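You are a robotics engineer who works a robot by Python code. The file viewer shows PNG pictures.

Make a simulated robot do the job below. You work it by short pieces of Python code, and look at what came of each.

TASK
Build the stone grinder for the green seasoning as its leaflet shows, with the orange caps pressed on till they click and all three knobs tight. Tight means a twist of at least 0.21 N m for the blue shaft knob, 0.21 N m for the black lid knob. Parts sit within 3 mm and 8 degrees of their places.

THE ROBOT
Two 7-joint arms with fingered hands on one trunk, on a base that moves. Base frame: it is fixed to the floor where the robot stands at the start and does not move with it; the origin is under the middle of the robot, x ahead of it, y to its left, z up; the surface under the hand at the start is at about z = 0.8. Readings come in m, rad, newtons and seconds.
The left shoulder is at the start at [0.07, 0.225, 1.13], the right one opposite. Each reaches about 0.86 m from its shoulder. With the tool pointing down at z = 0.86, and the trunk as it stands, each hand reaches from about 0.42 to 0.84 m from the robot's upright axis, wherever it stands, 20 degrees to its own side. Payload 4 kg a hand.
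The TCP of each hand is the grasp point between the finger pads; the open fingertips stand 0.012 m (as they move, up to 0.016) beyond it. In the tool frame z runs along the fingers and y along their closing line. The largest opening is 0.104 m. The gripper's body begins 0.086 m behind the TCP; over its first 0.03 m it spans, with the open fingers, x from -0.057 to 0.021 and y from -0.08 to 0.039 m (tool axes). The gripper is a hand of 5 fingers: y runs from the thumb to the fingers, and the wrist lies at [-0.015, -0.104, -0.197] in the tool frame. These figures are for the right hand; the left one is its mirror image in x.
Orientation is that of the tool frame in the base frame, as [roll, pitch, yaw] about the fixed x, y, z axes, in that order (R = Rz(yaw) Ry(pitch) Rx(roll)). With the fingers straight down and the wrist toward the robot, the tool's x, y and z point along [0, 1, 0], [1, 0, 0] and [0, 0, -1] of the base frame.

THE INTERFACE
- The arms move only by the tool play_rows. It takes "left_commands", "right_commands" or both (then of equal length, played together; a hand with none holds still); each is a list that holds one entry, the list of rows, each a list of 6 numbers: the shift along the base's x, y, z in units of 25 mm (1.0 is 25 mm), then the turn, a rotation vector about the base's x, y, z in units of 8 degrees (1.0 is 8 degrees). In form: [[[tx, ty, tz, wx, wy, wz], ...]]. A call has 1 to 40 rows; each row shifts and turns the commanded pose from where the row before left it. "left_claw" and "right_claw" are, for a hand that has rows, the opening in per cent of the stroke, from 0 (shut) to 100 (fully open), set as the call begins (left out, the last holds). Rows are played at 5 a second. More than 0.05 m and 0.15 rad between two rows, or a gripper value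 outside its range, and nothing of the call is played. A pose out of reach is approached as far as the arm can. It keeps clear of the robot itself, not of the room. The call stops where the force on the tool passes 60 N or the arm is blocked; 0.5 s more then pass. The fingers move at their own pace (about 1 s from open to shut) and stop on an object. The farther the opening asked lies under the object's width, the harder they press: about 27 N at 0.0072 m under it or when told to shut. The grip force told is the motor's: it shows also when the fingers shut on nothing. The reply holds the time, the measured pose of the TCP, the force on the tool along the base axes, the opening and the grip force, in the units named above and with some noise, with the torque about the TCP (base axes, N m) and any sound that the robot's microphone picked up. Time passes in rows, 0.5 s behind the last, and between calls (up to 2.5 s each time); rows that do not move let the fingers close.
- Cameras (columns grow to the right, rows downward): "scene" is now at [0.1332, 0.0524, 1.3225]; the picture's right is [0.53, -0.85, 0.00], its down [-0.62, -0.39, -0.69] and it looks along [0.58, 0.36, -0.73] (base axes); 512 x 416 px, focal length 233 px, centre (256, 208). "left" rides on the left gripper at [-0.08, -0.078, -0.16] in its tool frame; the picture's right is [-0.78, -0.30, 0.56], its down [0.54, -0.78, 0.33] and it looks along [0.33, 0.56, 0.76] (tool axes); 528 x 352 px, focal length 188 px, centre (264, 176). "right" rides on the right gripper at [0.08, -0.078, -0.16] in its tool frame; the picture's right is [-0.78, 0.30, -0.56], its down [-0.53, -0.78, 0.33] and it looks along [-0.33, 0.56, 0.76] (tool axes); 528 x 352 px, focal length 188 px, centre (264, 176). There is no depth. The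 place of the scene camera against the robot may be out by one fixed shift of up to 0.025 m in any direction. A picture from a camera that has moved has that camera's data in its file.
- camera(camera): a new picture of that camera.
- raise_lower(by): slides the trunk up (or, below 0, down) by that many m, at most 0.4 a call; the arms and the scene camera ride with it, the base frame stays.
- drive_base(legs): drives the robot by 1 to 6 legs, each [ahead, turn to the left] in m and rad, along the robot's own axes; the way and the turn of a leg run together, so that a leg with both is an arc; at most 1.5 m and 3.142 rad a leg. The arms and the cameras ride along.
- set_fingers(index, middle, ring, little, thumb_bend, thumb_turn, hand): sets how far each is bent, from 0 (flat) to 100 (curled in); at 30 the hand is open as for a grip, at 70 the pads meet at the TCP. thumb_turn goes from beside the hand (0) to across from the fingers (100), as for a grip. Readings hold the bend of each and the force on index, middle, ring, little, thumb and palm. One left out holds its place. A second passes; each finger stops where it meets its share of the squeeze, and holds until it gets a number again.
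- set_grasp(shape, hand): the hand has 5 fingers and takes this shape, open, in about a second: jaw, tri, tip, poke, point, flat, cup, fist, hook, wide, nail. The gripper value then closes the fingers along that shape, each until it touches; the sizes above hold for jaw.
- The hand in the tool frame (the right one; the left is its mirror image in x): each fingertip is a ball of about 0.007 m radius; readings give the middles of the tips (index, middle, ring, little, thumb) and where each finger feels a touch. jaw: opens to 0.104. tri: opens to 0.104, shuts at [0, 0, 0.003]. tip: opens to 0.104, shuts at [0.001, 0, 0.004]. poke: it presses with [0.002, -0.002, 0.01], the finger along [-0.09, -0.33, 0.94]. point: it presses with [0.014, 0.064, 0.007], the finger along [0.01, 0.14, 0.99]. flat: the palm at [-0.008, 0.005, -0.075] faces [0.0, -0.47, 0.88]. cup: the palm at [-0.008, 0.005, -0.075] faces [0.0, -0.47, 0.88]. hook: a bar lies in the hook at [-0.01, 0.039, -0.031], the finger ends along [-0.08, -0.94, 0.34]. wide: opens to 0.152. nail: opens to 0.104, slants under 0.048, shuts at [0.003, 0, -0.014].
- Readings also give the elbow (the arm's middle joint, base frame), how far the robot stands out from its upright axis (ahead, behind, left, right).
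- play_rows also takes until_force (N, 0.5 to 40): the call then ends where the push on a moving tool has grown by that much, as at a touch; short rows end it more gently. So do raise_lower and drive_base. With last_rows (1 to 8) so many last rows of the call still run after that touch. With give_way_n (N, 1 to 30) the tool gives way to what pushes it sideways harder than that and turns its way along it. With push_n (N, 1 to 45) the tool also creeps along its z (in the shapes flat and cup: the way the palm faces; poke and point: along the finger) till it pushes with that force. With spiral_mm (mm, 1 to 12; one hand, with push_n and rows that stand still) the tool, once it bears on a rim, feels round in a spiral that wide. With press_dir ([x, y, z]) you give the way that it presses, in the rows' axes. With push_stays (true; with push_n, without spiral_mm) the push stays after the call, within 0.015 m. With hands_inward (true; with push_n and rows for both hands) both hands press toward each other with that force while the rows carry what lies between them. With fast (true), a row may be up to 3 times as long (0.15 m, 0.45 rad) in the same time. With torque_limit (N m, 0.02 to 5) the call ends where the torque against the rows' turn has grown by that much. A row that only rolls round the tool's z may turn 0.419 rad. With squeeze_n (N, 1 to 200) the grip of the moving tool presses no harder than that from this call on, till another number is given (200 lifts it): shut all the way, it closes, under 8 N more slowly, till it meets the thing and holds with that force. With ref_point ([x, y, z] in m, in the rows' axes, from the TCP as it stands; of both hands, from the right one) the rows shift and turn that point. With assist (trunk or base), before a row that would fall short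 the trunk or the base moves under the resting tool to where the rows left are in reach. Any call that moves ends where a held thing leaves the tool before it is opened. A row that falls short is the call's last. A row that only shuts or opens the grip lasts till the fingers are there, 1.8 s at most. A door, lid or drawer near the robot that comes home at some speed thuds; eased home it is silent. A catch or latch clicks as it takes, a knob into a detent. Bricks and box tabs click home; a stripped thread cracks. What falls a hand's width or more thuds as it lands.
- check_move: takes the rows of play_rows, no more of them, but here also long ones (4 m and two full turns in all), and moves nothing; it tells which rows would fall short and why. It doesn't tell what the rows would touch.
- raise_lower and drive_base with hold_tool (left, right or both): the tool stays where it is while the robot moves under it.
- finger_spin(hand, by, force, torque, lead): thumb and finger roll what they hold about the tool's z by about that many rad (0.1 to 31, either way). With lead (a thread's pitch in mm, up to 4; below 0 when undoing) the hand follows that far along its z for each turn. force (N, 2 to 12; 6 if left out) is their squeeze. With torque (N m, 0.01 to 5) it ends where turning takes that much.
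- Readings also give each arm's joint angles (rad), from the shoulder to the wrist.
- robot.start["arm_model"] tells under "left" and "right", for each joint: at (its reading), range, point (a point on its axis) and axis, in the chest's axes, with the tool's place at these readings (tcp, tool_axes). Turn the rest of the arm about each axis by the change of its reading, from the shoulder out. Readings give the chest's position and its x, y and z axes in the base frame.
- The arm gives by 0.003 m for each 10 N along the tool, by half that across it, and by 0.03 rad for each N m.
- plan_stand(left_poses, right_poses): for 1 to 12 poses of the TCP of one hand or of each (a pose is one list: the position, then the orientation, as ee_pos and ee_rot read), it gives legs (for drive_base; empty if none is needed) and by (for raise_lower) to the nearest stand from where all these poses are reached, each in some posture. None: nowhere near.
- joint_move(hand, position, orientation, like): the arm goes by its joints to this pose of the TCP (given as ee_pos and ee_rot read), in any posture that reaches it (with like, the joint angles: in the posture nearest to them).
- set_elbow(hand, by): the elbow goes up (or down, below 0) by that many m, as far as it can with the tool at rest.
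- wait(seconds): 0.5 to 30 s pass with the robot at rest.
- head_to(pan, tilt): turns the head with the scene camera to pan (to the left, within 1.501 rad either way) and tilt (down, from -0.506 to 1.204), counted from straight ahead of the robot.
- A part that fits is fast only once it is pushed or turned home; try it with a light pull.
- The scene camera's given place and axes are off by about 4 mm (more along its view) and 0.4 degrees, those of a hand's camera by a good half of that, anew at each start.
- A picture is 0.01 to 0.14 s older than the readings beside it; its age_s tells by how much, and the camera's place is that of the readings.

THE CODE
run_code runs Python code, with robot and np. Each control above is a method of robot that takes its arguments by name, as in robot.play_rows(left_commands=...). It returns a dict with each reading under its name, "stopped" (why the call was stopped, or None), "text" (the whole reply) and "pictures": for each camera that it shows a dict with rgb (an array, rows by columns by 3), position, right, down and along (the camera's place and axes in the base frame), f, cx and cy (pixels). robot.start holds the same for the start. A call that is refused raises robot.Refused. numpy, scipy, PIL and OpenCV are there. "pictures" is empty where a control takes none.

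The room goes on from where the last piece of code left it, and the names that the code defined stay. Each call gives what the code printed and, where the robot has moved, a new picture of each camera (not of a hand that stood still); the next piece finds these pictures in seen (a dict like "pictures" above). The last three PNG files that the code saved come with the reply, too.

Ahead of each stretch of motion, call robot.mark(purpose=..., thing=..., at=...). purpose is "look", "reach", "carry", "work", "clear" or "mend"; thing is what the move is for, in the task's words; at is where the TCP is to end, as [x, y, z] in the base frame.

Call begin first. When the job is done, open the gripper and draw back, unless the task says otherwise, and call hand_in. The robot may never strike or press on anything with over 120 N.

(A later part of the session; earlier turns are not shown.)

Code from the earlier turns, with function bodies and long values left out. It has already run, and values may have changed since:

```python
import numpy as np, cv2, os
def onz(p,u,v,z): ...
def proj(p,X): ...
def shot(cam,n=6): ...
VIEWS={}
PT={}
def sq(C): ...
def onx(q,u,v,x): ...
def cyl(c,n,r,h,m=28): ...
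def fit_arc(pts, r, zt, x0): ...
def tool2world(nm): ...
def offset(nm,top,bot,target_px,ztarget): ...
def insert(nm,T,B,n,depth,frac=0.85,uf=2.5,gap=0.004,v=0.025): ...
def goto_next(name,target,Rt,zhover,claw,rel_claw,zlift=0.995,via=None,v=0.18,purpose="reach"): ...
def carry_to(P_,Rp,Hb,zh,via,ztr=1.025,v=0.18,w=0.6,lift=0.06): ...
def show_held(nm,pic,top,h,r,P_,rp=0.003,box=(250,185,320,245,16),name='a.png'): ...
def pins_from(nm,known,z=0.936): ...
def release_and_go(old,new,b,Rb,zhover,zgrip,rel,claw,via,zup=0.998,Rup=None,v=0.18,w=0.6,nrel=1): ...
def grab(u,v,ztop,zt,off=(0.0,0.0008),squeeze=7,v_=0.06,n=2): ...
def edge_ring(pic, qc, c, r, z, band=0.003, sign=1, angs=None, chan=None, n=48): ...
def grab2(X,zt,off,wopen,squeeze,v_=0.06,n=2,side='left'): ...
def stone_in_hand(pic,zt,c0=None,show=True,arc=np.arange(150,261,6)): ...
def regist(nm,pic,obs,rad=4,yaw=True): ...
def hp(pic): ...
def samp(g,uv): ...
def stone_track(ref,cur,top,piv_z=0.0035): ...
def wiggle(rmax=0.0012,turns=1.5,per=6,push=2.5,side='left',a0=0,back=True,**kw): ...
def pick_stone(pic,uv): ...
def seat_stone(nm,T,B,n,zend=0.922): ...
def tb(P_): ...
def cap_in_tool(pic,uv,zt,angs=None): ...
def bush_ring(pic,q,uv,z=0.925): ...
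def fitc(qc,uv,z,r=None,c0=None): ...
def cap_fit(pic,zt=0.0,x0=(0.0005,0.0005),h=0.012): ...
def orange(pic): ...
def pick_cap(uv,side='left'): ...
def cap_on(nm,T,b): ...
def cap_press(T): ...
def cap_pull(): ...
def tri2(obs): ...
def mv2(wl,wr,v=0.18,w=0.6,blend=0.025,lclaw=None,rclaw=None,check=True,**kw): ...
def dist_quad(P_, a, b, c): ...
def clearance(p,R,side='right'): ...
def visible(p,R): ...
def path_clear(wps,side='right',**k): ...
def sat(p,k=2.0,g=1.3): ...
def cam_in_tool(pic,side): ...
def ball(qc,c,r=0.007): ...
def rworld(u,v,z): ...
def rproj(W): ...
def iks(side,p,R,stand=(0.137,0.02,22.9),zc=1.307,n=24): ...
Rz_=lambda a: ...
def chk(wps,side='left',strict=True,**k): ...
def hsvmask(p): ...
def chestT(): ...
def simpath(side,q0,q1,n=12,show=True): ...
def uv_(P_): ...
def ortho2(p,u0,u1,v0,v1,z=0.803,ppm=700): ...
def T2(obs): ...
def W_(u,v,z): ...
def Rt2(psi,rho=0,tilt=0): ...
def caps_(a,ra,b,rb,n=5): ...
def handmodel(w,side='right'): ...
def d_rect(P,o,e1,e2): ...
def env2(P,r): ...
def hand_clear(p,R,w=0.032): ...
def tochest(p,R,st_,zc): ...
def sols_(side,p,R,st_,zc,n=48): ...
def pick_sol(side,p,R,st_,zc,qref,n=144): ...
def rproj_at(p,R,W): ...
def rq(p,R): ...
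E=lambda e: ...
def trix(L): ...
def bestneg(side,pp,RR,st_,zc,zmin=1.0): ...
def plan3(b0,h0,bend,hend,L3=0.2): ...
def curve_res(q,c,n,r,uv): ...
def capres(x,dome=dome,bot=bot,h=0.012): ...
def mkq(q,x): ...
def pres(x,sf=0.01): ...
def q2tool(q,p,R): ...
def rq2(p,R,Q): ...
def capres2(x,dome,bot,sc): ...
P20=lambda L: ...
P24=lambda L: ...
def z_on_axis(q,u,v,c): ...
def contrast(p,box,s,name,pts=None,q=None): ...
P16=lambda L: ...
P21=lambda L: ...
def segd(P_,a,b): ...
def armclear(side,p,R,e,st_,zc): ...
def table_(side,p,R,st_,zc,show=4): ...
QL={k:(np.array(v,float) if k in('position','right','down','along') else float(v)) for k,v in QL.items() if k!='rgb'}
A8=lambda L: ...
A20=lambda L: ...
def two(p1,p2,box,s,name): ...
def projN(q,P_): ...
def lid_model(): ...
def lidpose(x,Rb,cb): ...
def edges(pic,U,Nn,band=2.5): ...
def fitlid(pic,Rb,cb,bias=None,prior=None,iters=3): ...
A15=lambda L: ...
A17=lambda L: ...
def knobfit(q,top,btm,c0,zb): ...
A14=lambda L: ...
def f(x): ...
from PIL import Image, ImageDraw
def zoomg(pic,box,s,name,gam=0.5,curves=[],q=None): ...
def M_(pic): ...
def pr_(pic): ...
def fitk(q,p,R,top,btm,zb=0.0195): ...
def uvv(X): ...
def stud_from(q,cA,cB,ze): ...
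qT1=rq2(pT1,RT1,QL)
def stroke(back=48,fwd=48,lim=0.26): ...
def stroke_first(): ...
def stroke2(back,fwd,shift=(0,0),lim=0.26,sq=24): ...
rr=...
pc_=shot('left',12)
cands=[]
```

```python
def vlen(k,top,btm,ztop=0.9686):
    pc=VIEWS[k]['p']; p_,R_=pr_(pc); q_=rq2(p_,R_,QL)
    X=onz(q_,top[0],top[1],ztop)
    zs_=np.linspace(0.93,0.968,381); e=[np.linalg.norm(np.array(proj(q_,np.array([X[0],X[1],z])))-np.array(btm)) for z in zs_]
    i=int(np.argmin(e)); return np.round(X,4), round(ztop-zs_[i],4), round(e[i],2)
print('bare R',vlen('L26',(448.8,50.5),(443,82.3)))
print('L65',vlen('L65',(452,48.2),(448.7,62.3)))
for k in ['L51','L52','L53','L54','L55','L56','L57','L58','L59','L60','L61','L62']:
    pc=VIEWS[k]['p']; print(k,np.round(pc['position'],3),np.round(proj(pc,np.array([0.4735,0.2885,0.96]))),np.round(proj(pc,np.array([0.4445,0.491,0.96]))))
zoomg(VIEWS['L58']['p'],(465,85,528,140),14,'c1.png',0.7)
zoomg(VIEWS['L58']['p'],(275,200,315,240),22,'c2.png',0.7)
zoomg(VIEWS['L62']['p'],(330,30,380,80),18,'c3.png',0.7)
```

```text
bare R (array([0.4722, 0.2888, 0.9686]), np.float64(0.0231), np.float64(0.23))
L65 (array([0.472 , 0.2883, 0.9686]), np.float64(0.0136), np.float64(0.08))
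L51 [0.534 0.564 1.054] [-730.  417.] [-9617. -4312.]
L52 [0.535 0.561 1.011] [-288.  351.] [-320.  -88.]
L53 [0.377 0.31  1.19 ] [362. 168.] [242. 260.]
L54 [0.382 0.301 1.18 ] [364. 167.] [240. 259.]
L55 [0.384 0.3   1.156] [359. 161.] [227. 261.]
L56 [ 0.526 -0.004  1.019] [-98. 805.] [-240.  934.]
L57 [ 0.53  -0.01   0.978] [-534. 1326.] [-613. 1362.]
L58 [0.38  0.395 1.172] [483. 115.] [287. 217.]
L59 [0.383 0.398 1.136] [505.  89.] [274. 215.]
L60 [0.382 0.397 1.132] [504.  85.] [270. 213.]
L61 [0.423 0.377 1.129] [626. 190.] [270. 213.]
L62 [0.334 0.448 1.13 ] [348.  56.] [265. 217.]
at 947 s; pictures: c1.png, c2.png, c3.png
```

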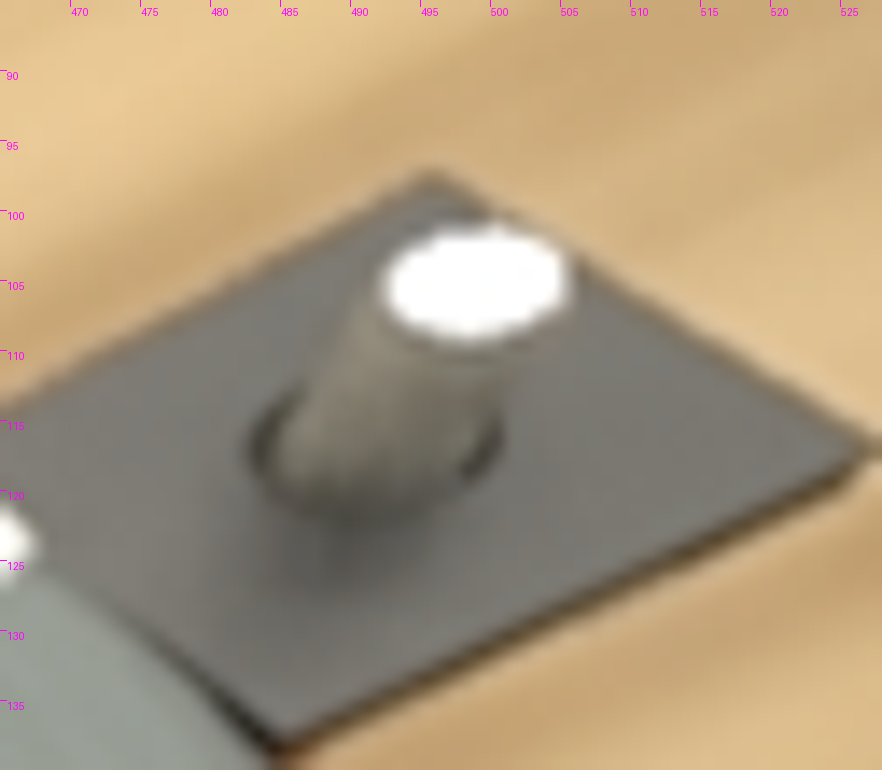

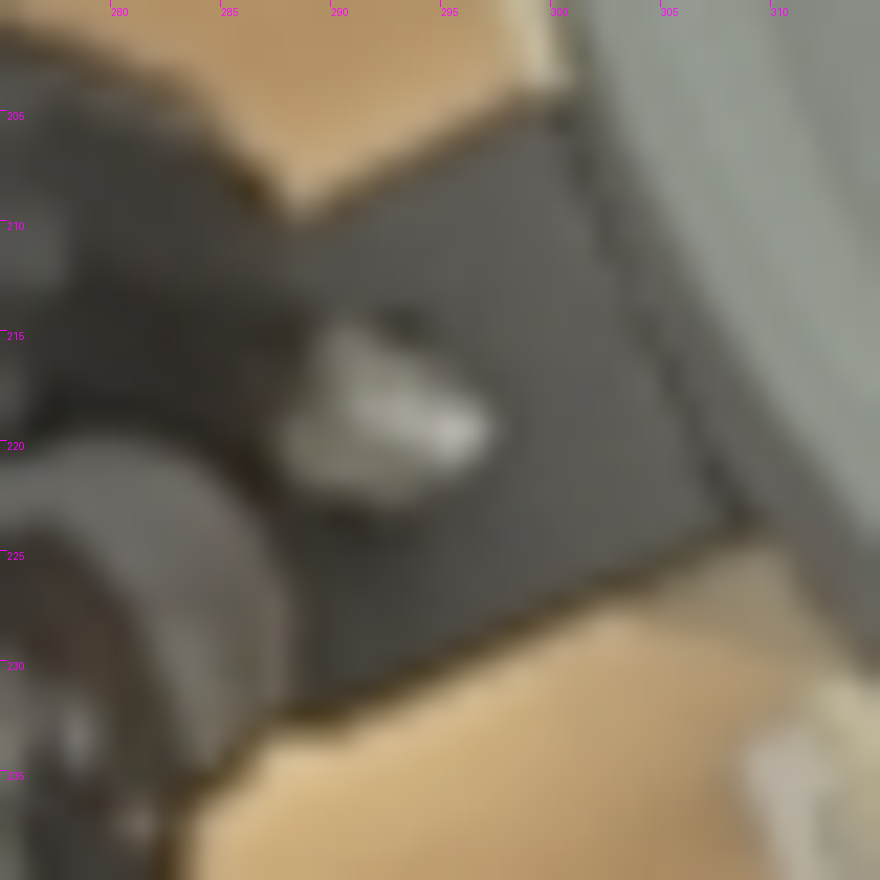

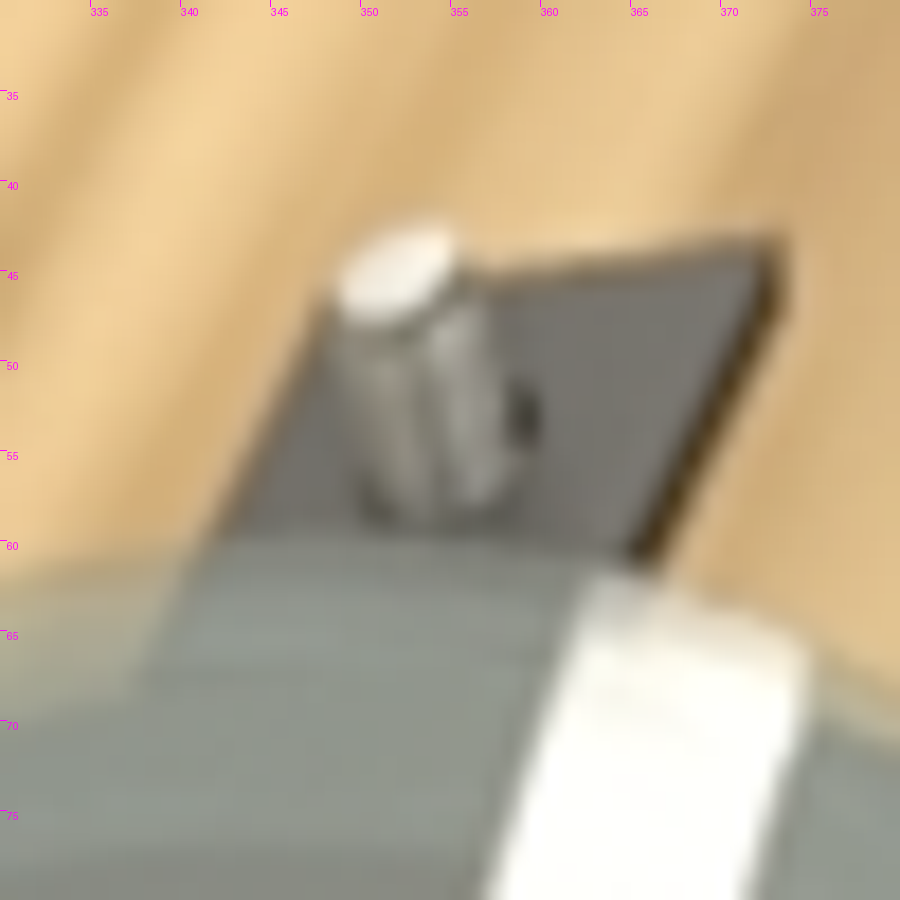

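```python
print('L58 R',vlen('L58',(499,105.2),(491.8,116.5)))
print('L62 R',vlen('L62',(352,45),(355,55.7)))
for k in ['L49','L50','L51','L52']:
    pc=VIEWS[k]['p']; print(k,np.round(pc['position'],3),np.round(proj(pc,PT['earR'])))
print({k:np.round(v,4) for k,v in PT.items()})
Image.fromarray(np.asarray(VIEWS['L51']['p']['rgb']).astype(np.uint8)).resize((1056,704),Image.LANCZOS).save('c1.png')
Image.fromarray(np.asarray(VIEWS['L52']['p']['rgb']).astype(np.uint8)).resize((1056,704),Image.LANCZOS).save('c2.png')
Image.fromarray(np.asarray(VIEWS['L55']['p']['rgb']).astype(np.uint8)).resize((1056,704),Image.LANCZOS).save('c3.png')
```

```text
L58 R (array([0.4722, 0.2874, 0.9686]), np.float64(0.0157), np.float64(0.09))
L62 R (array([0.4709, 0.2875, 0.9686]), np.float64(0.0139), np.float64(0.56))
L49 [0.301 0.419 1.1  ] [203. 319.]
L50 [0.3   0.416 1.112] [211. 316.]
L51 [0.534 0.564 1.054] [364. 175.]
L52 [0.535 0.561 1.011] [357. 163.]
{'bk1': array([0.6953, 0.142 , 0.8247]), 'blue': array([0.4401, 0.0087, 0.8167]), 'bolt': array([0.4775, 0.2596, 0.8007]), 'bush1': array([0.5412, 0.2062, 0.8342]), 'bush2': array([0.5821, 0.1014, 0.8341]), 'bush3': array([0.5296, 0.0811, 0.8342]), 'bush4': array([0.4966, 0.0644, 0.8341]), 'cap1': array([0.5941, 0.292 , 0.8121]), 'cap2': array([0.5372, 0.1401, 0.8121]), 'cap3': array([0.4337, 0.065 , 0.8121]), 'crear': array([ 0.828 , -0.0352,  0.8117]), 'lear': array([ 0.6548, -0.0295,  0.844 ]), 'lfBL': array([0.6874, 0.4333, 0.8026]), 'lfBR': array([0.7541, 0.0203, 0.8025]), 'lfTL': array([0.8342, 0.4565, 1.0644]), 'lfTR': array([0.8995, 0.0435, 1.0644]), 'pad1': array([0.5077, 0.3524, 0.8601]), 'pad3': array([0.4087, 0.4268, 0.8602]), 'pad4': array([0.4208, 0.34  , 0.8602]), 'postL': array([0.444 , 0.4902, 0.9682]), 'postLb': array([0.4432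, 0.4917, 0.8556]), 'postR': array([0.4727, 0.2887, 0.9683]), 'postRb': array([0.4717, 0.2888, 0.8556]), 'rear': array([ 0.4965, -0.045 ,  0.8442]), 'red': array([0.4283, 0.1957, 0.8051]), 'shaft': array([0.4581, 0.3889, 0.9553]), 'shaftb': array([0.4574, 0.3898, 0.8556]), 'st1': array([0.6389, 0.3469, 0.8325]), 'st2': array([0.6212, 0.2299, 0.8324]), 'st3': array([0.6385, 0.1305, 0.8323]), 'st4': array([0.6547, 0.0563, 0.8324]), 'yel': array([0.4247, 0.1193, 0.8047]), 'dhole': array([0.4088, 0.6328, 0.8144]), 'earR': array([0.6304, 0.544 , 0.8008]), 'pad2': array([0.4952, 0.4388, 0.8602]), 'spF': array([0.85  , 0.5757, 0.8489]), 'spH': array([0.7985, 0.5683, 0.8556]), 'spL': array([0.7914, 0.6206, 0.849 ]), 'spN': array([0.7469, 0.5608, 0.849 ]), 'spR': array([0.8059, 0.5167, 0.8489]), 'bk2': array([ 0.9385, -0.0671,  0.8197]), 'pF': array([0.5085, 0.3974, 0.9361]), 'pL': array([0.4504, 0.4411, 0.9361]), 'pN': array([0.406 , 0.3823, 0.9361]), 'pR': array([0.465 , 0.3384, 0.9361])}
at 947 s; pictures: c1.png, c2.png, c3.png
```

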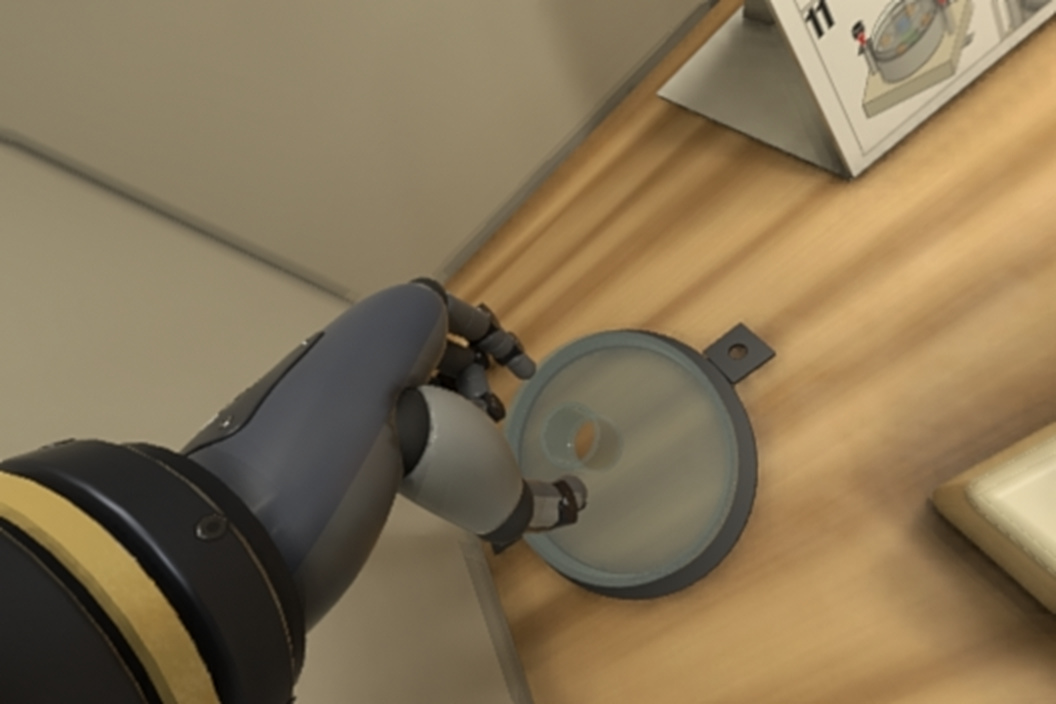

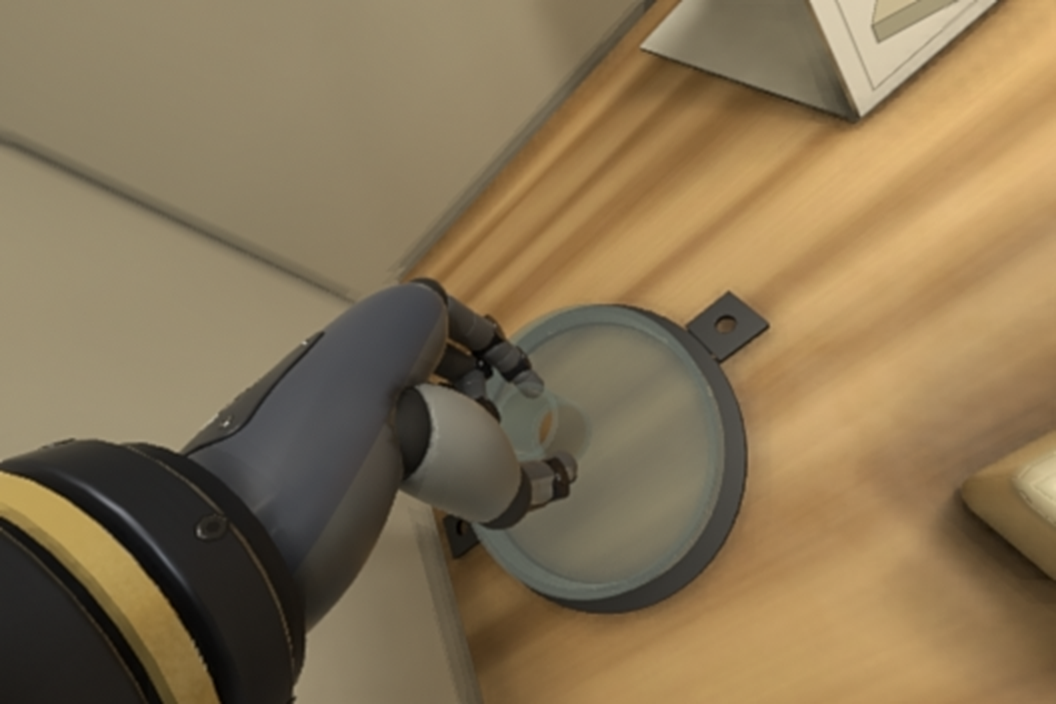

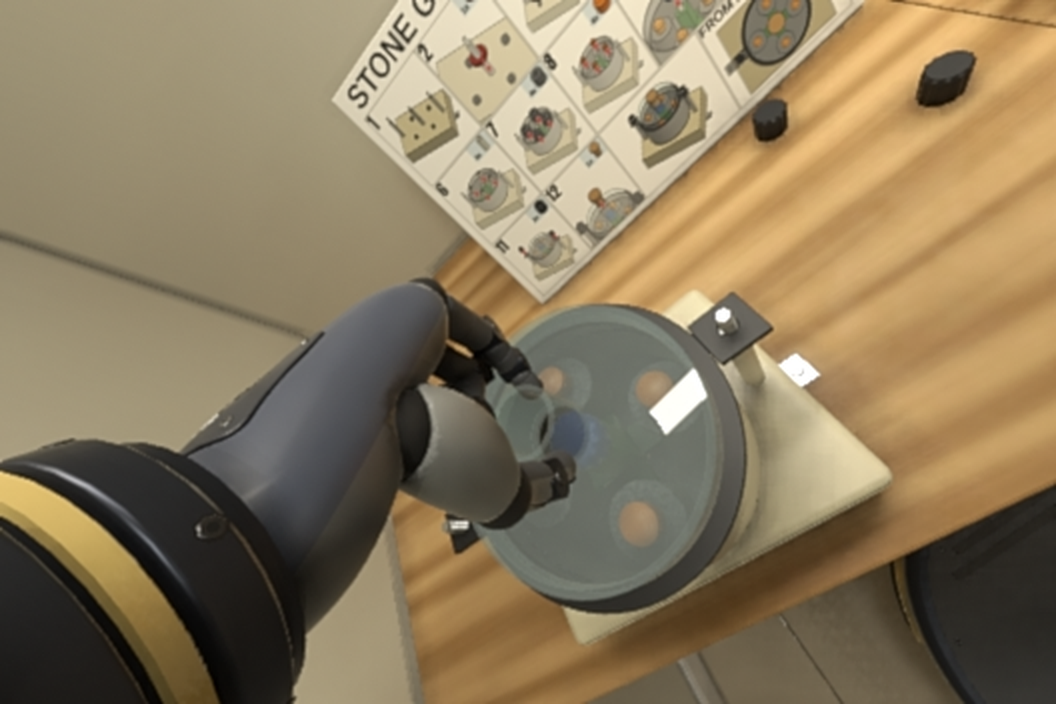

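```python
zoomg(VIEWS['L55']['p'],(342,140,392,195),17,'c1.png',0.7)
zoomg(VIEWS['L52']['p'],(338,140,392,190),17,'c2.png',0.7)
zoomg(VIEWS['L55']['p'],(212,245,252,285),20,'c3.png',0.7)
```

```text
at 947 s; pictures: c1.png, c2.png, c3.png
```

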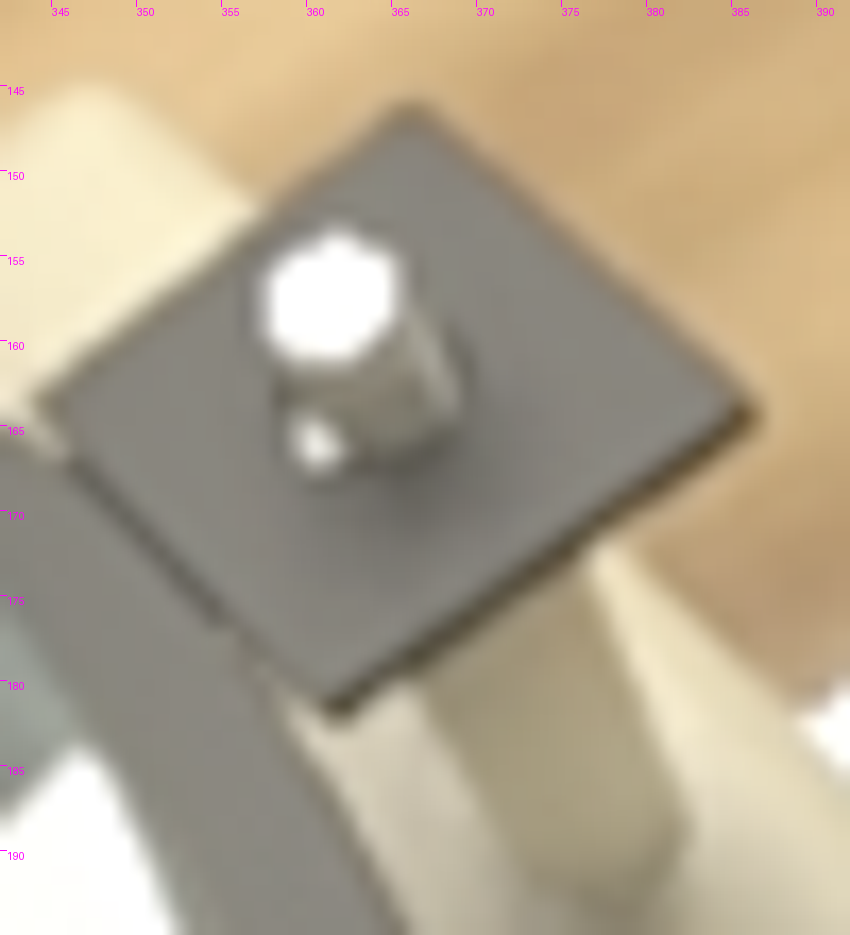

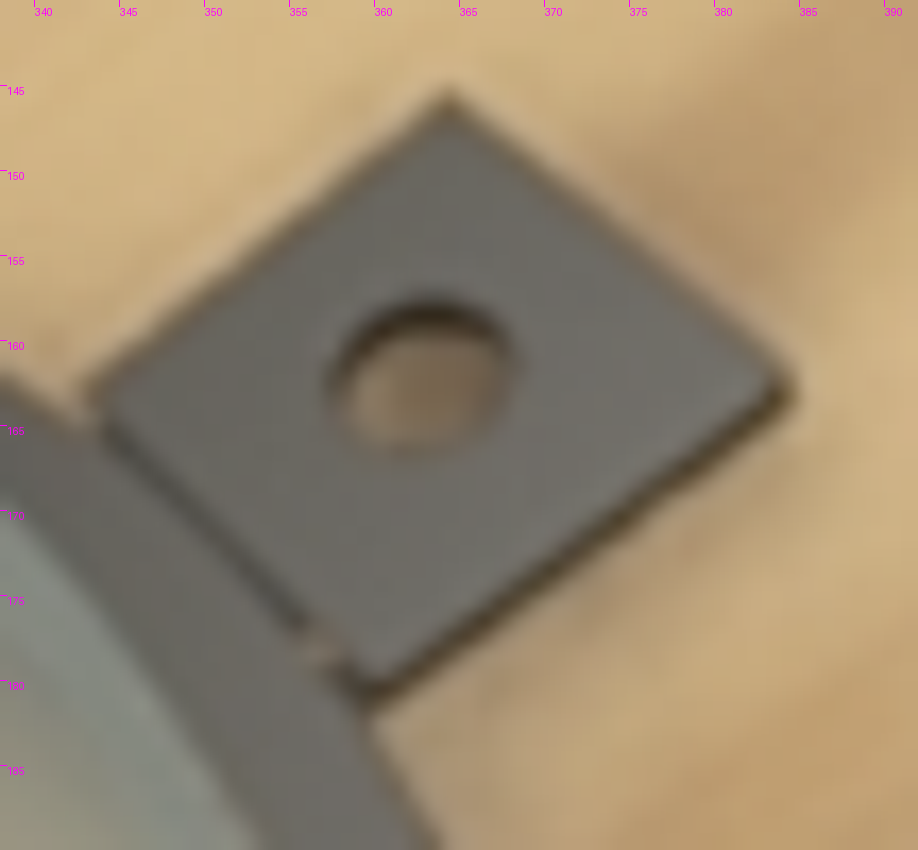

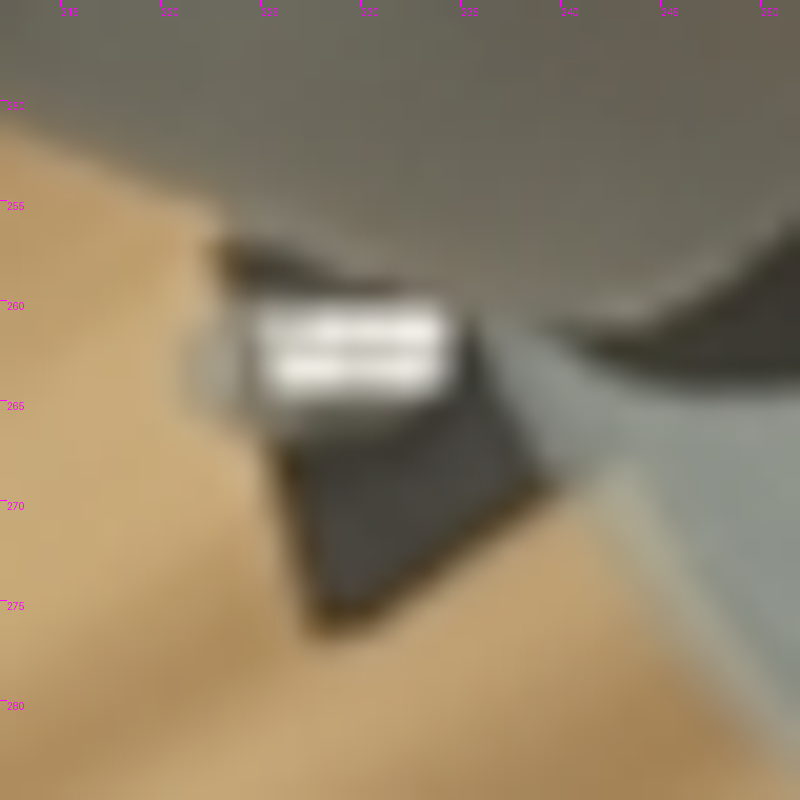

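```python
print('L55 R',vlen('L55',(361.4,157.5),(364.2,162.8)))
print('L55 L',vlen('L55',(222.7,263.3),(232.8,263)))
print('L55 ear thickness',vlen('L55',(386,163.2),(387,165),ztop=0.952))
# ear heights on the bench: triangulate the hole from L51 and L52
def ray(k,uv):
    pc=VIEWS[k]['p']; p_,R_=pr_(pc); q_=rq2(p_,R_,QL)
    a=onz(q_,uv[0],uv[1],0.8); return np.array(q_['position']),a
for k,cs in (('L52',[(364.4,145),(385,162),(359.8,180.3),(342.3,163)]),('L55',[(366.2,145.6),(386.8,163.3),(361.3,181.3),(343.7,163.5)])):
    pc=VIEWS[k]['p']; p_,R_=pr_(pc); q_=rq2(p_,R_,QL)
    for z in ((0.804,0.808) if k=='L52' else (0.950,0.954)):
        X=[onz(q_,c[0],c[1],z) for c in cs]; print(k,z,[round(float(np.linalg.norm(X[i]-X[(i+1)%4])),4) for i in range(4)],np.round(np.mean(X,0),4))
zoomg(VIEWS['L59']['p'],(480,55,528,115),15,'c1.png',0.7)
zoomg(VIEWS['L26']['p'],(150,20,480,300),3,'c2.png',0.9)
```

```text
L55 R (array([0.4725, 0.2886, 0.9686]), np.float64(0.0141), np.float64(0.1))
L55 L (array([0.4437, 0.4897, 0.9686]), np.float64(0.0181), np.float64(0.24))
L55 ear thickness (array([0.4622, 0.2735, 0.952 ]), np.float64(0.0052), np.float64(0.51))
Traceback (most recent call last):
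  File "code318", line 12, in <module>
    X=[onz(q_,c[0],c[1],z) for c in cs]; print(k,z,[round(float(np.linalg.norm(X[i]-X[(i+1)%4])),4) for i in range(4)],np.round(np.mean(X,0),4))
       ~~~^^^^^^^^^^^^^^^^
  File "code3", line 9, in onz
    o,d=ray(p,u,v); return o+d*(z-o[2])/d[2]
        ~~~^^^^^^^
TypeError: ray() takes 2 positional arguments but 3 were given
at 947 s; pictures: none, as the robot has not moved
```

```python
def ray(p,u,v):
    d=np.array(p['along'])+(u-p['cx'])/p['f']*np.array(p['right'])+(v-p['cy'])/p['f']*np.array(p['down'])
    return np.array(p['position']),d/np.linalg.norm(d)
print(onz(qT1,278.6,214.5,0.976), proj(qT1,onz(qT1,278.6,214.5,0.976)))
for k,cs in (('L52',[(364.4,145),(385,162),(359.8,180.3),(342.3,163)]),('L55',[(366.2,145.6),(386.8,163.3),(361.3,181.3),(343.7,163.5)])):
    pc=VIEWS[k]['p']; p_,R_=pr_(pc); q_=rq2(p_,R_,QL)
    for z in ((0.804,0.808) if k=='L52' else (0.950,0.954)):
        X=[onz(q_,c[0],c[1],z) for c in cs]; print(k,z,[round(float(np.linalg.norm(X[i]-X[(i+1)%4])),4) for i in range(4)],np.round(np.mean(X,0),4))
zoomg(VIEWS['L59']['p'],(480,55,528,115),15,'c1.png',0.7)
zoomg(VIEWS['L26']['p'],(150,20,480,300),3,'c2.png',0.9)
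```

```text
[0.4746 0.2909 0.976 ] [278.6 214.5]
L52 0.804 [0.028, 0.0286, 0.0272, 0.0288] [0.6272 0.5427 0.804 ]
L52 0.808 [0.0274, 0.0281, 0.0267, 0.0282] [0.6255 0.5431 0.808 ]
L55 0.95 [0.028, 0.0281, 0.0273, 0.0285] [0.4742 0.2888 0.95  ]
L55 0.954 [0.0274, 0.0276, 0.0268, 0.0279] [0.4725 0.289  0.954 ]
at 947 s; pictures: c1.png, c2.png
```

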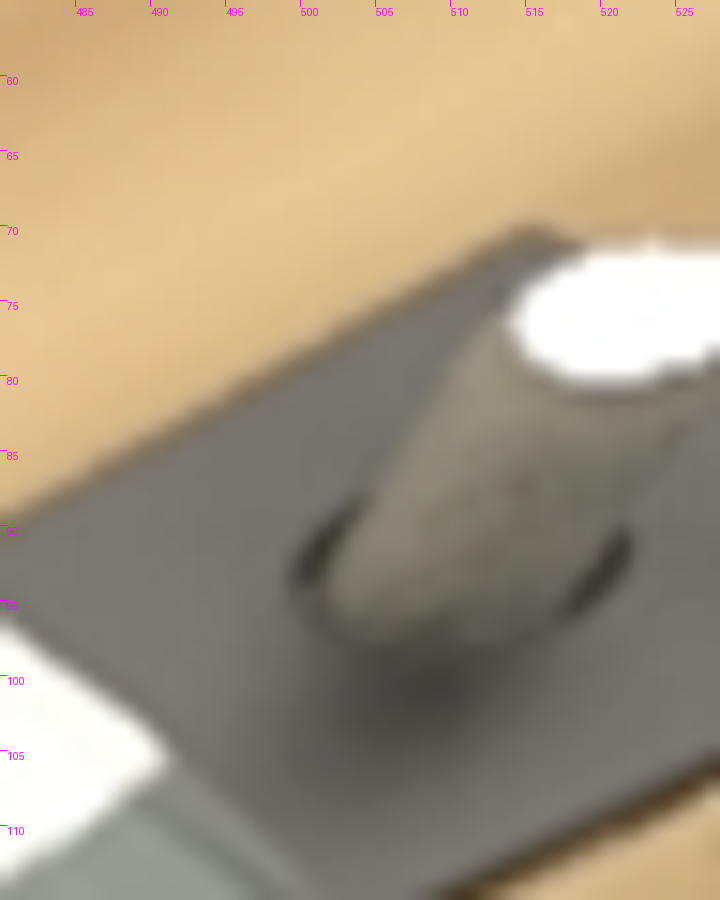

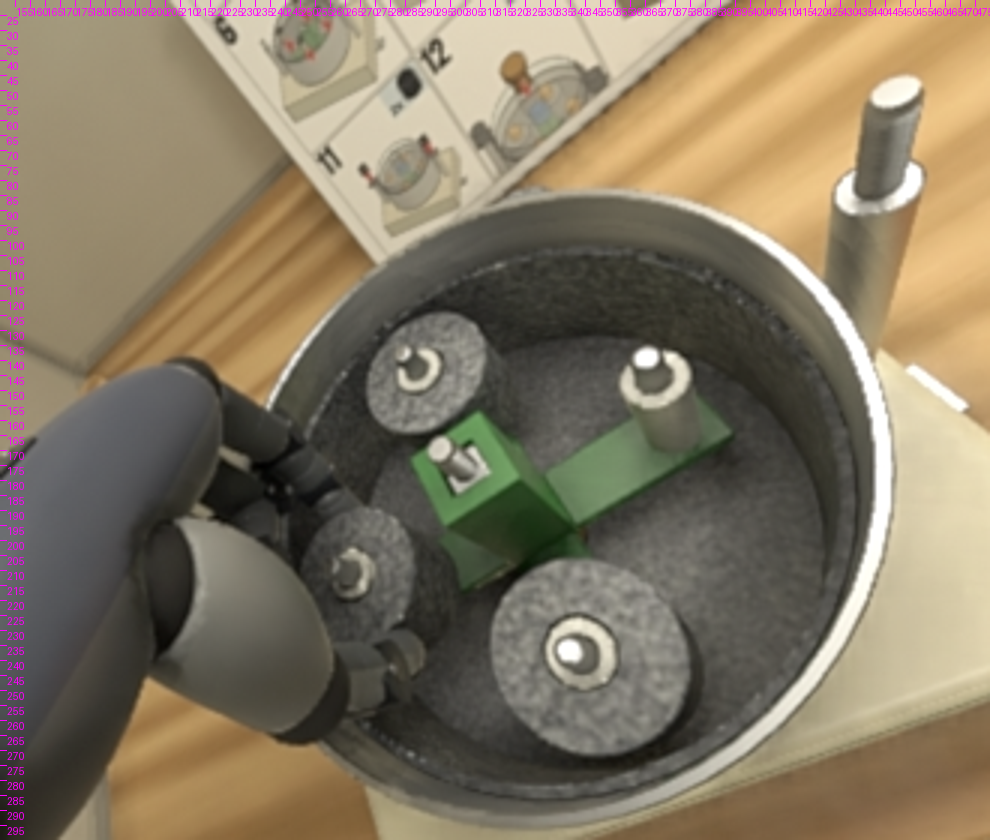

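```python
out=[]
for k,v in VIEWS.items():
    pc=v['p']
    if 'rgb' not in pc or v['cam']=='scene': continue
    P=np.array([0.458,0.389,0.95]); d=P-np.array(pc['position'])
    if d@np.array(pc['along'])<=0.05: continue
    uv=proj(pc,P)
    if 15<uv[0]<515 and 15<uv[1]<337:
        el=np.degrees(np.arcsin(-d[2]/np.linalg.norm(d)))
        out.append((k,np.round(uv).astype(int).tolist(),round(el),round(float(np.linalg.norm(d)),2)))
print(out)
ims=[]
for k in ['L43','L44','L45','L46','L47','L48','L49','L50']:
    ims.append(Image.fromarray(np.asarray(VIEWS[k]['p']['rgb']).astype(np.uint8)))
im=Image.new('RGB',(528*2,352*4))
for i,a in enumerate(ims): im.paste(a,((i%2)*528,(i//2)*352))
im.save('c1.png')
```

```text
[('l0', [358, 194], 73, 0.43), ('l1', [358, 194], 73, 0.43), ('l2', [114, 231], 19, 0.32), ('l3', [37, 222], 6, 0.3), ('l4', [19, 223], 4, 0.3), ('l5', [67, 227], 10, 0.3), ('l6', [288, 218], 61, 0.24), ('l7', [272, 215], 57, 0.2), ('l19', [331, 244], 71, 0.27), ('l20', [319, 260], 64, 0.25), ('l21', [301, 319], 50, 0.16), ('l22', [300, 256], 68, 0.24), ('l26', [272, 211], 56, 0.2), ('l27', [256, 206], 51, 0.18), ('l29', [255, 206], 51, 0.18), ('l30', [331, 237], 74, 0.23), ('l36', [291, 221], 63, 0.25), ('l37', [254, 208], 49, 0.18), ('l38', [303, 243], 67, 0.23), ('L3', [251, 228], 51, 0.26), ('L4', [212, 223], 37, 0.21), ('L6', [319, 189], 65, 0.22), ('L7', [290, 175], 54, 0.16), ('L10', [321, 192], 66, 0.22), ('L11', [295, 170], 54, 0.17), ('L13', [251, 232], 52, 0.26), ('L14', [214, 225], 38, 0.21), ('L17', [323, 199], 68, 0.22), ('L18', [311, 187], 62, 0.18), ('L19', [311, 187], 62, 0.19), ('L20', [294, 175], 56, 0.15), ('L22', [254, 239], 53, 0.25), ('L23', [210, 228], 39, 0.2), ('L25', [325, 197], 68, 0.22), ('L26', [298, 172], 56, 0.15), ('L28', [256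, 236], 53, 0.26), ('L29', [212, 233], 40, 0.2), ('L30', [95, 281], 18, 0.27), ('L33', [246, 234], 50, 0.25), ('L34', [223, 230], 44, 0.22), ('L35', [220, 230], 43, 0.21), ('L36', [218, 230], 42, 0.21), ('L37', [216, 231], 42, 0.21), ('L38', [232, 231], 46, 0.23), ('L39', [233, 232], 47, 0.23), ('L40', [231, 232], 46, 0.23), ('L41', [224, 229], 44, 0.22), ('L43', [323, 194], 67, 0.21), ('L44', [306, 184], 62, 0.17), ('L45', [312, 190], 63, 0.18), ('L46', [310, 184], 63, 0.17), ('L48', [248, 227], 51, 0.25), ('L49', [222, 220], 43, 0.22), ('L50', [230, 222], 45, 0.23), ('Lq', [284, 240], 62, 0.3), ('Lsh', [240, 76], 27, 0.54), ('R13', [224, 16], 30, 0.47), ('R14', [221, 181], 39, 0.17), ('R15', [239, 183], 34, 0.16), ('R16', [249, 186], 31, 0.15), ('R17', [229, 182], 52, 0.16), ('R20', [243, 223], 61, 0.23), ('R21', [256, 219], 57, 0.2), ('R22', [257, 218], 57, 0.2), ('R23', [243, 212], 60, 0.19), ('R24', [254, 211], 57, 0.2), ('R25', [256, 213], 57, 0.2), ('R26', [237, 244], 64, 0.38), ('L53', [300, 221], 65, 0.27), ('L54', [298, 220], 63, 0.26), ('L55', [289, 219], 61, 0.24), ('L58', [370, 179], 71, 0.24), ('L59', [368, 169], 68, 0.2), ('L60', [365, 167], 67, 0.2), ('L61', [383, 210], 78, 0.18), ('L62', [312, 139], 53, 0.23), ('L63', [385, 204], 77, 0.18), ('L64', [385, 204], 77, 0.18), ('L65', [348, 153], 62, 0.2), ('L66', [393, 218], 81, 0.21), ('L67', [393, 218], 81, 0.21), ('L68', [384, 211], 79, 0.18), ('L71', [236, 252], 48, 0.3), ('L72', [224, 252], 45, 0.28), ('L73', [224, 251], 45, 0.28), ('L74', [221, 251], 44, 0.28), ('L75', [215, 251], 42, 0.27), ('L76', [212, 251], 41, 0.27), ('L77', [213, 251], 42, 0.27), ('L78', [227, 238], 45, 0.29), ('L79', [214, 239], 42, 0.27)]
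at 947 s; pictures: c1.png
```

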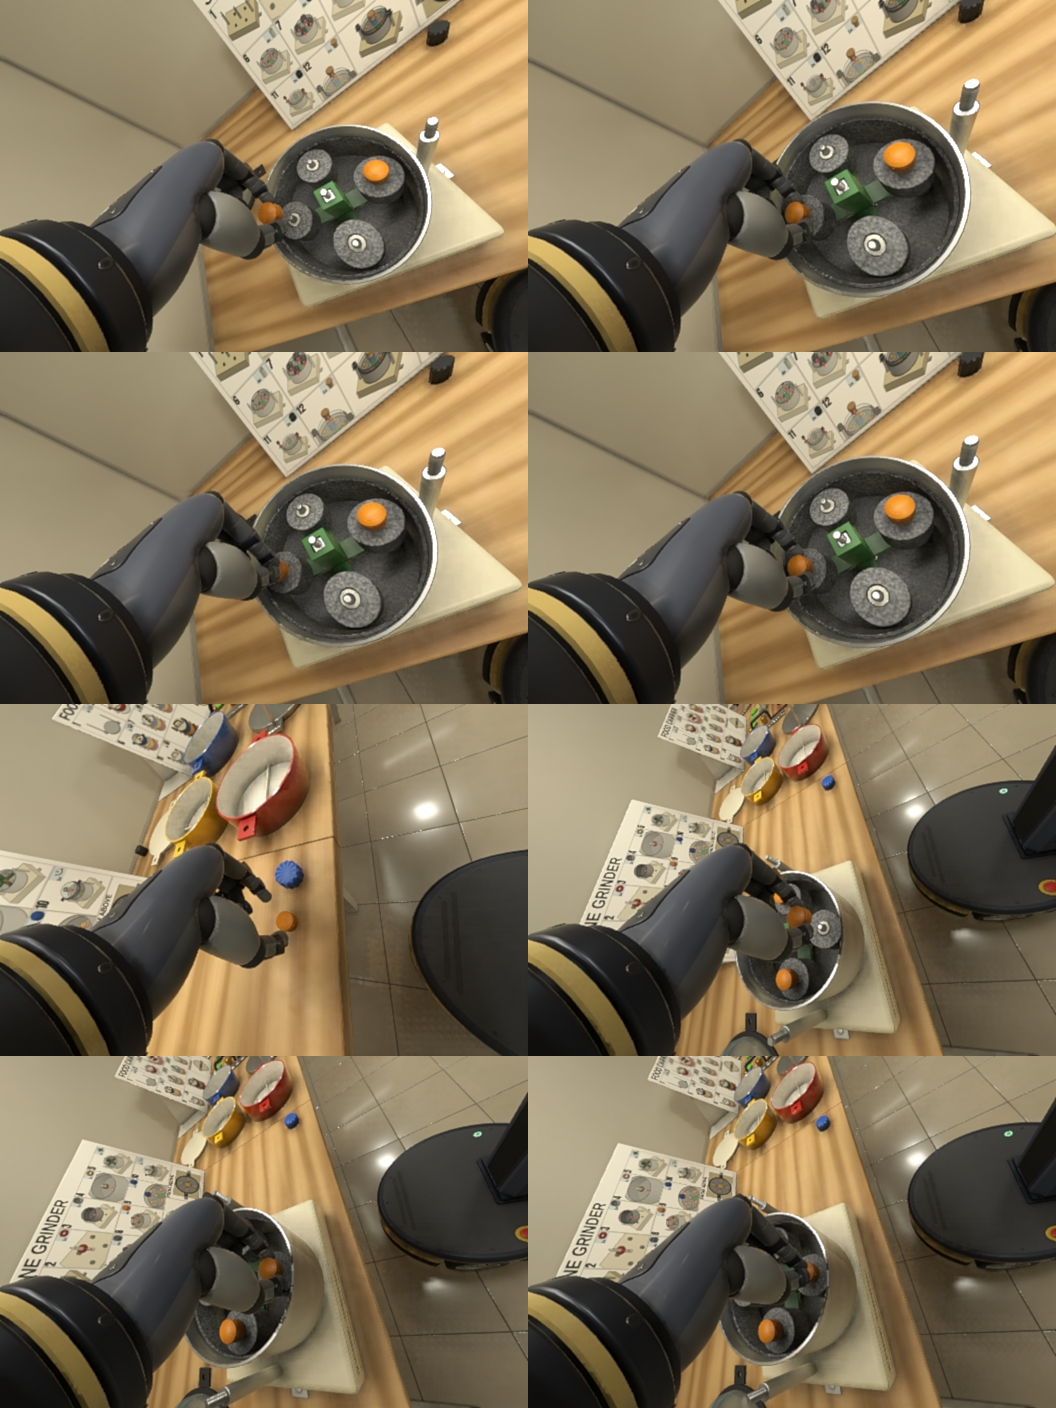

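```python
ims=[]
for k in ['R18','R19','R20','R21','R22','R23','R24','R25','R26']:
    pc=VIEWS[k]['p']; print(k,np.round(pc['position'],4))
    a=Image.fromarray(np.asarray(pc['rgb']).astype(np.uint8))
    cx_,cy_=(255,215) if k!='R26' else (237,244)
    a=a.crop((cx_-55,cy_-45,cx_+55,cy_+45)).resize((440,360),Image.BICUBIC)
    ImageDraw.Draw(a).text((5,5),k,fill=(255,0,255))
    ims.append(a)
im=Image.new('RGB',(440*3,360*3))
for i,a in enumerate(ims): im.paste(a,((i%3)*440,(i//3)*360))
im.save('c1.png')
Image.fromarray(np.asarray(VIEWS['R25']['p']['rgb']).astype(np.uint8)).resize((1056,704),Image.LANCZOS).save('c2.png')
Image.fromarray(np.asarray(VIEWS['R26']['p']['rgb']).astype(np.uint8)).resize((1056,704),Image.LANCZOS).save('c3.png')
```

```text
R18 [ 0.3365 -0.0266  1.0089]
R19 [ 0.3339 -0.0241  0.9752]
R20 [0.3544 0.3507 1.1515]
R21 [0.3543 0.3504 1.1204]
R22 [0.3554 0.3494 1.1175]
R23 [0.4799 0.2978 1.1155]
R24 [0.476  0.2839 1.114 ]
R25 [0.4435 0.2822 1.1139]
R26 [0.3574 0.255  1.2888]
at 947 s; pictures: c1.png, c2.png, c3.png
```

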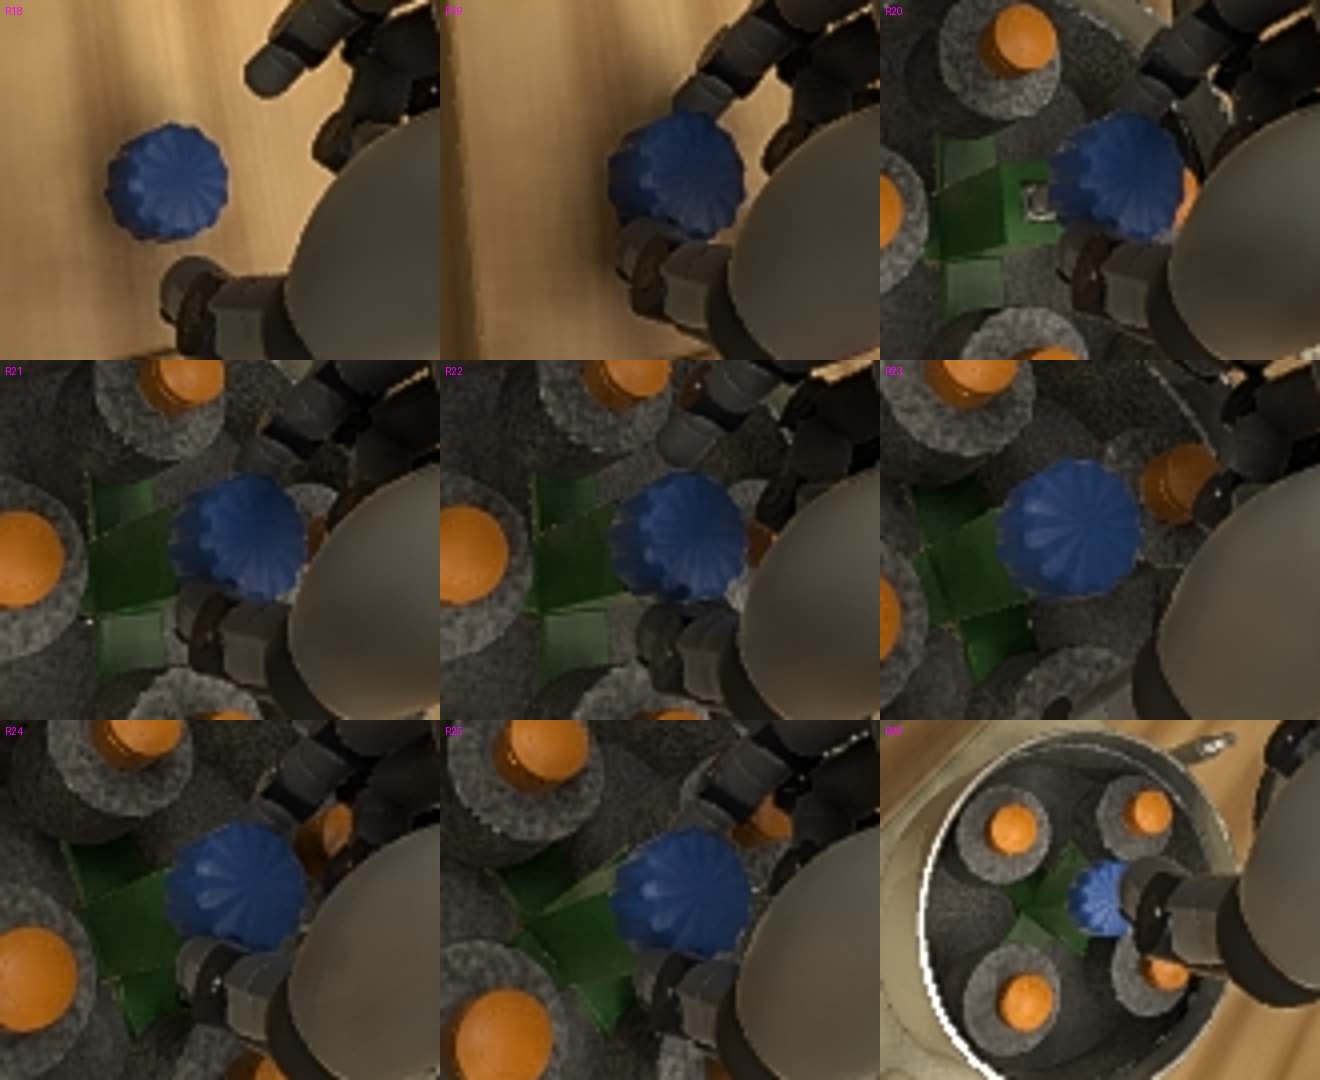

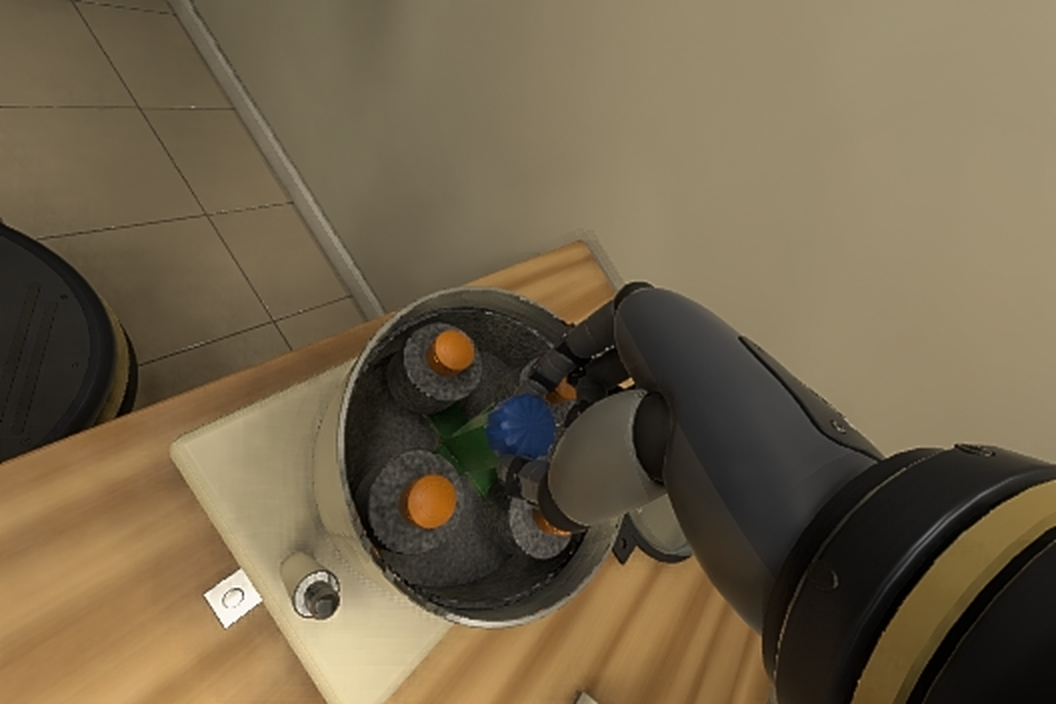

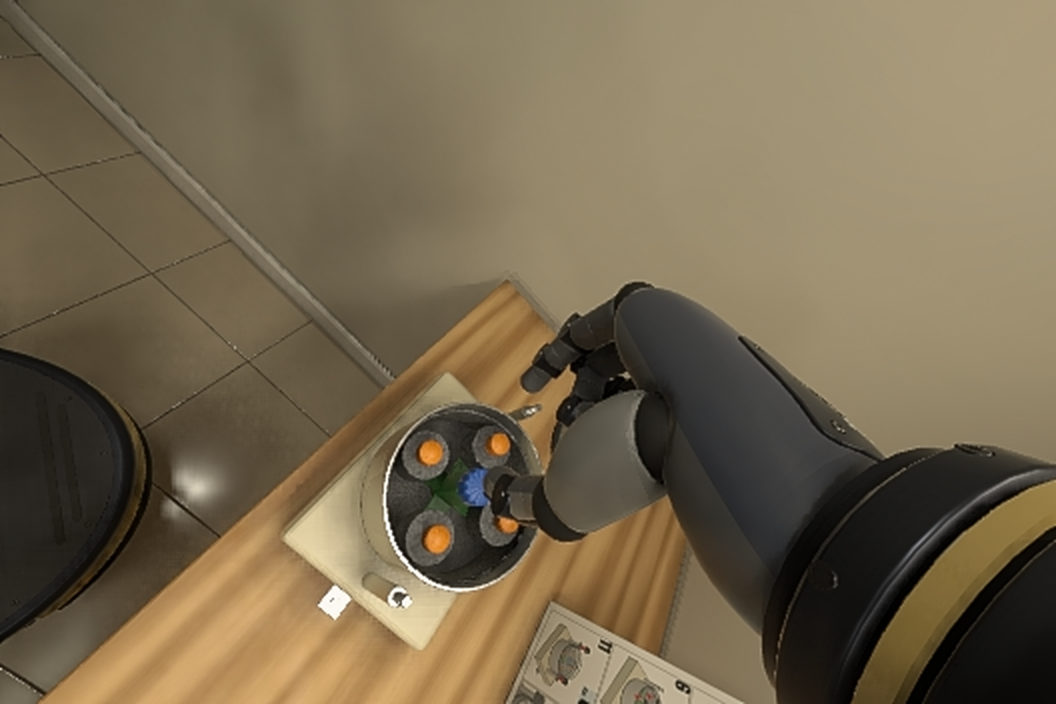

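```python
def sheet(keys,name,half=(55,45),s=4,P=np.array([0.458,0.389,0.91]),cols=3,gam=0.8):
    ims=[]
    for k in keys:
        pc=VIEWS[k]['p']
        a=(np.clip(np.asarray(pc['rgb']).astype(float)/255,0,1)**gam*255).astype(np.uint8)
        c=np.round(proj(pc,P)).astype(int)
        im=Image.fromarray(a).crop((c[0]-half[0],c[1]-half[1],c[0]+half[0],c[1]+half[1])).resize((2*half[0]*s,2*half[1]*s),Image.BICUBIC)
        ImageDraw.Draw(im).text((5,5),k+' '+str(np.round(pc['position'],3)),fill=(255,0,255)); ims.append(im)
    W,H=ims[0].size; n=len(ims)
    im=Image.new('RGB',(W*cols,H*((n+cols-1)//cols)))
    for i,a in enumerate(ims): im.paste(a,((i%cols)*W,(i//cols)*H))
    im.save(name)
sheet(['l2','l5','l6','l7','l19','l20','l21','l22','l26'],'c1.png')
sheet(['l27','l29','l30','l36','l37','l38','L3','L6','L7'],'c2.png')
print([k for k in VIEWS if k.startswith('l')])
```

```text
['l0', 'l1', 'l2', 'l3', 'l4', 'l5', 'l6', 'l7', 'l8', 'l9', 'l10', 'l11', 'l12', 'l13', 'l14', 'l15', 'l16', 'l17', 'l18', 'l19', 'l20', 'l21', 'l22', 'l23', 'l24', 'l25', 'l26', 'l27', 'l29', 'l30', 'l31', 'l32', 'l33', 'l34', 'l35', 'l36', 'l37', 'l38']
at 947 s; pictures: c1.png, c2.png
```

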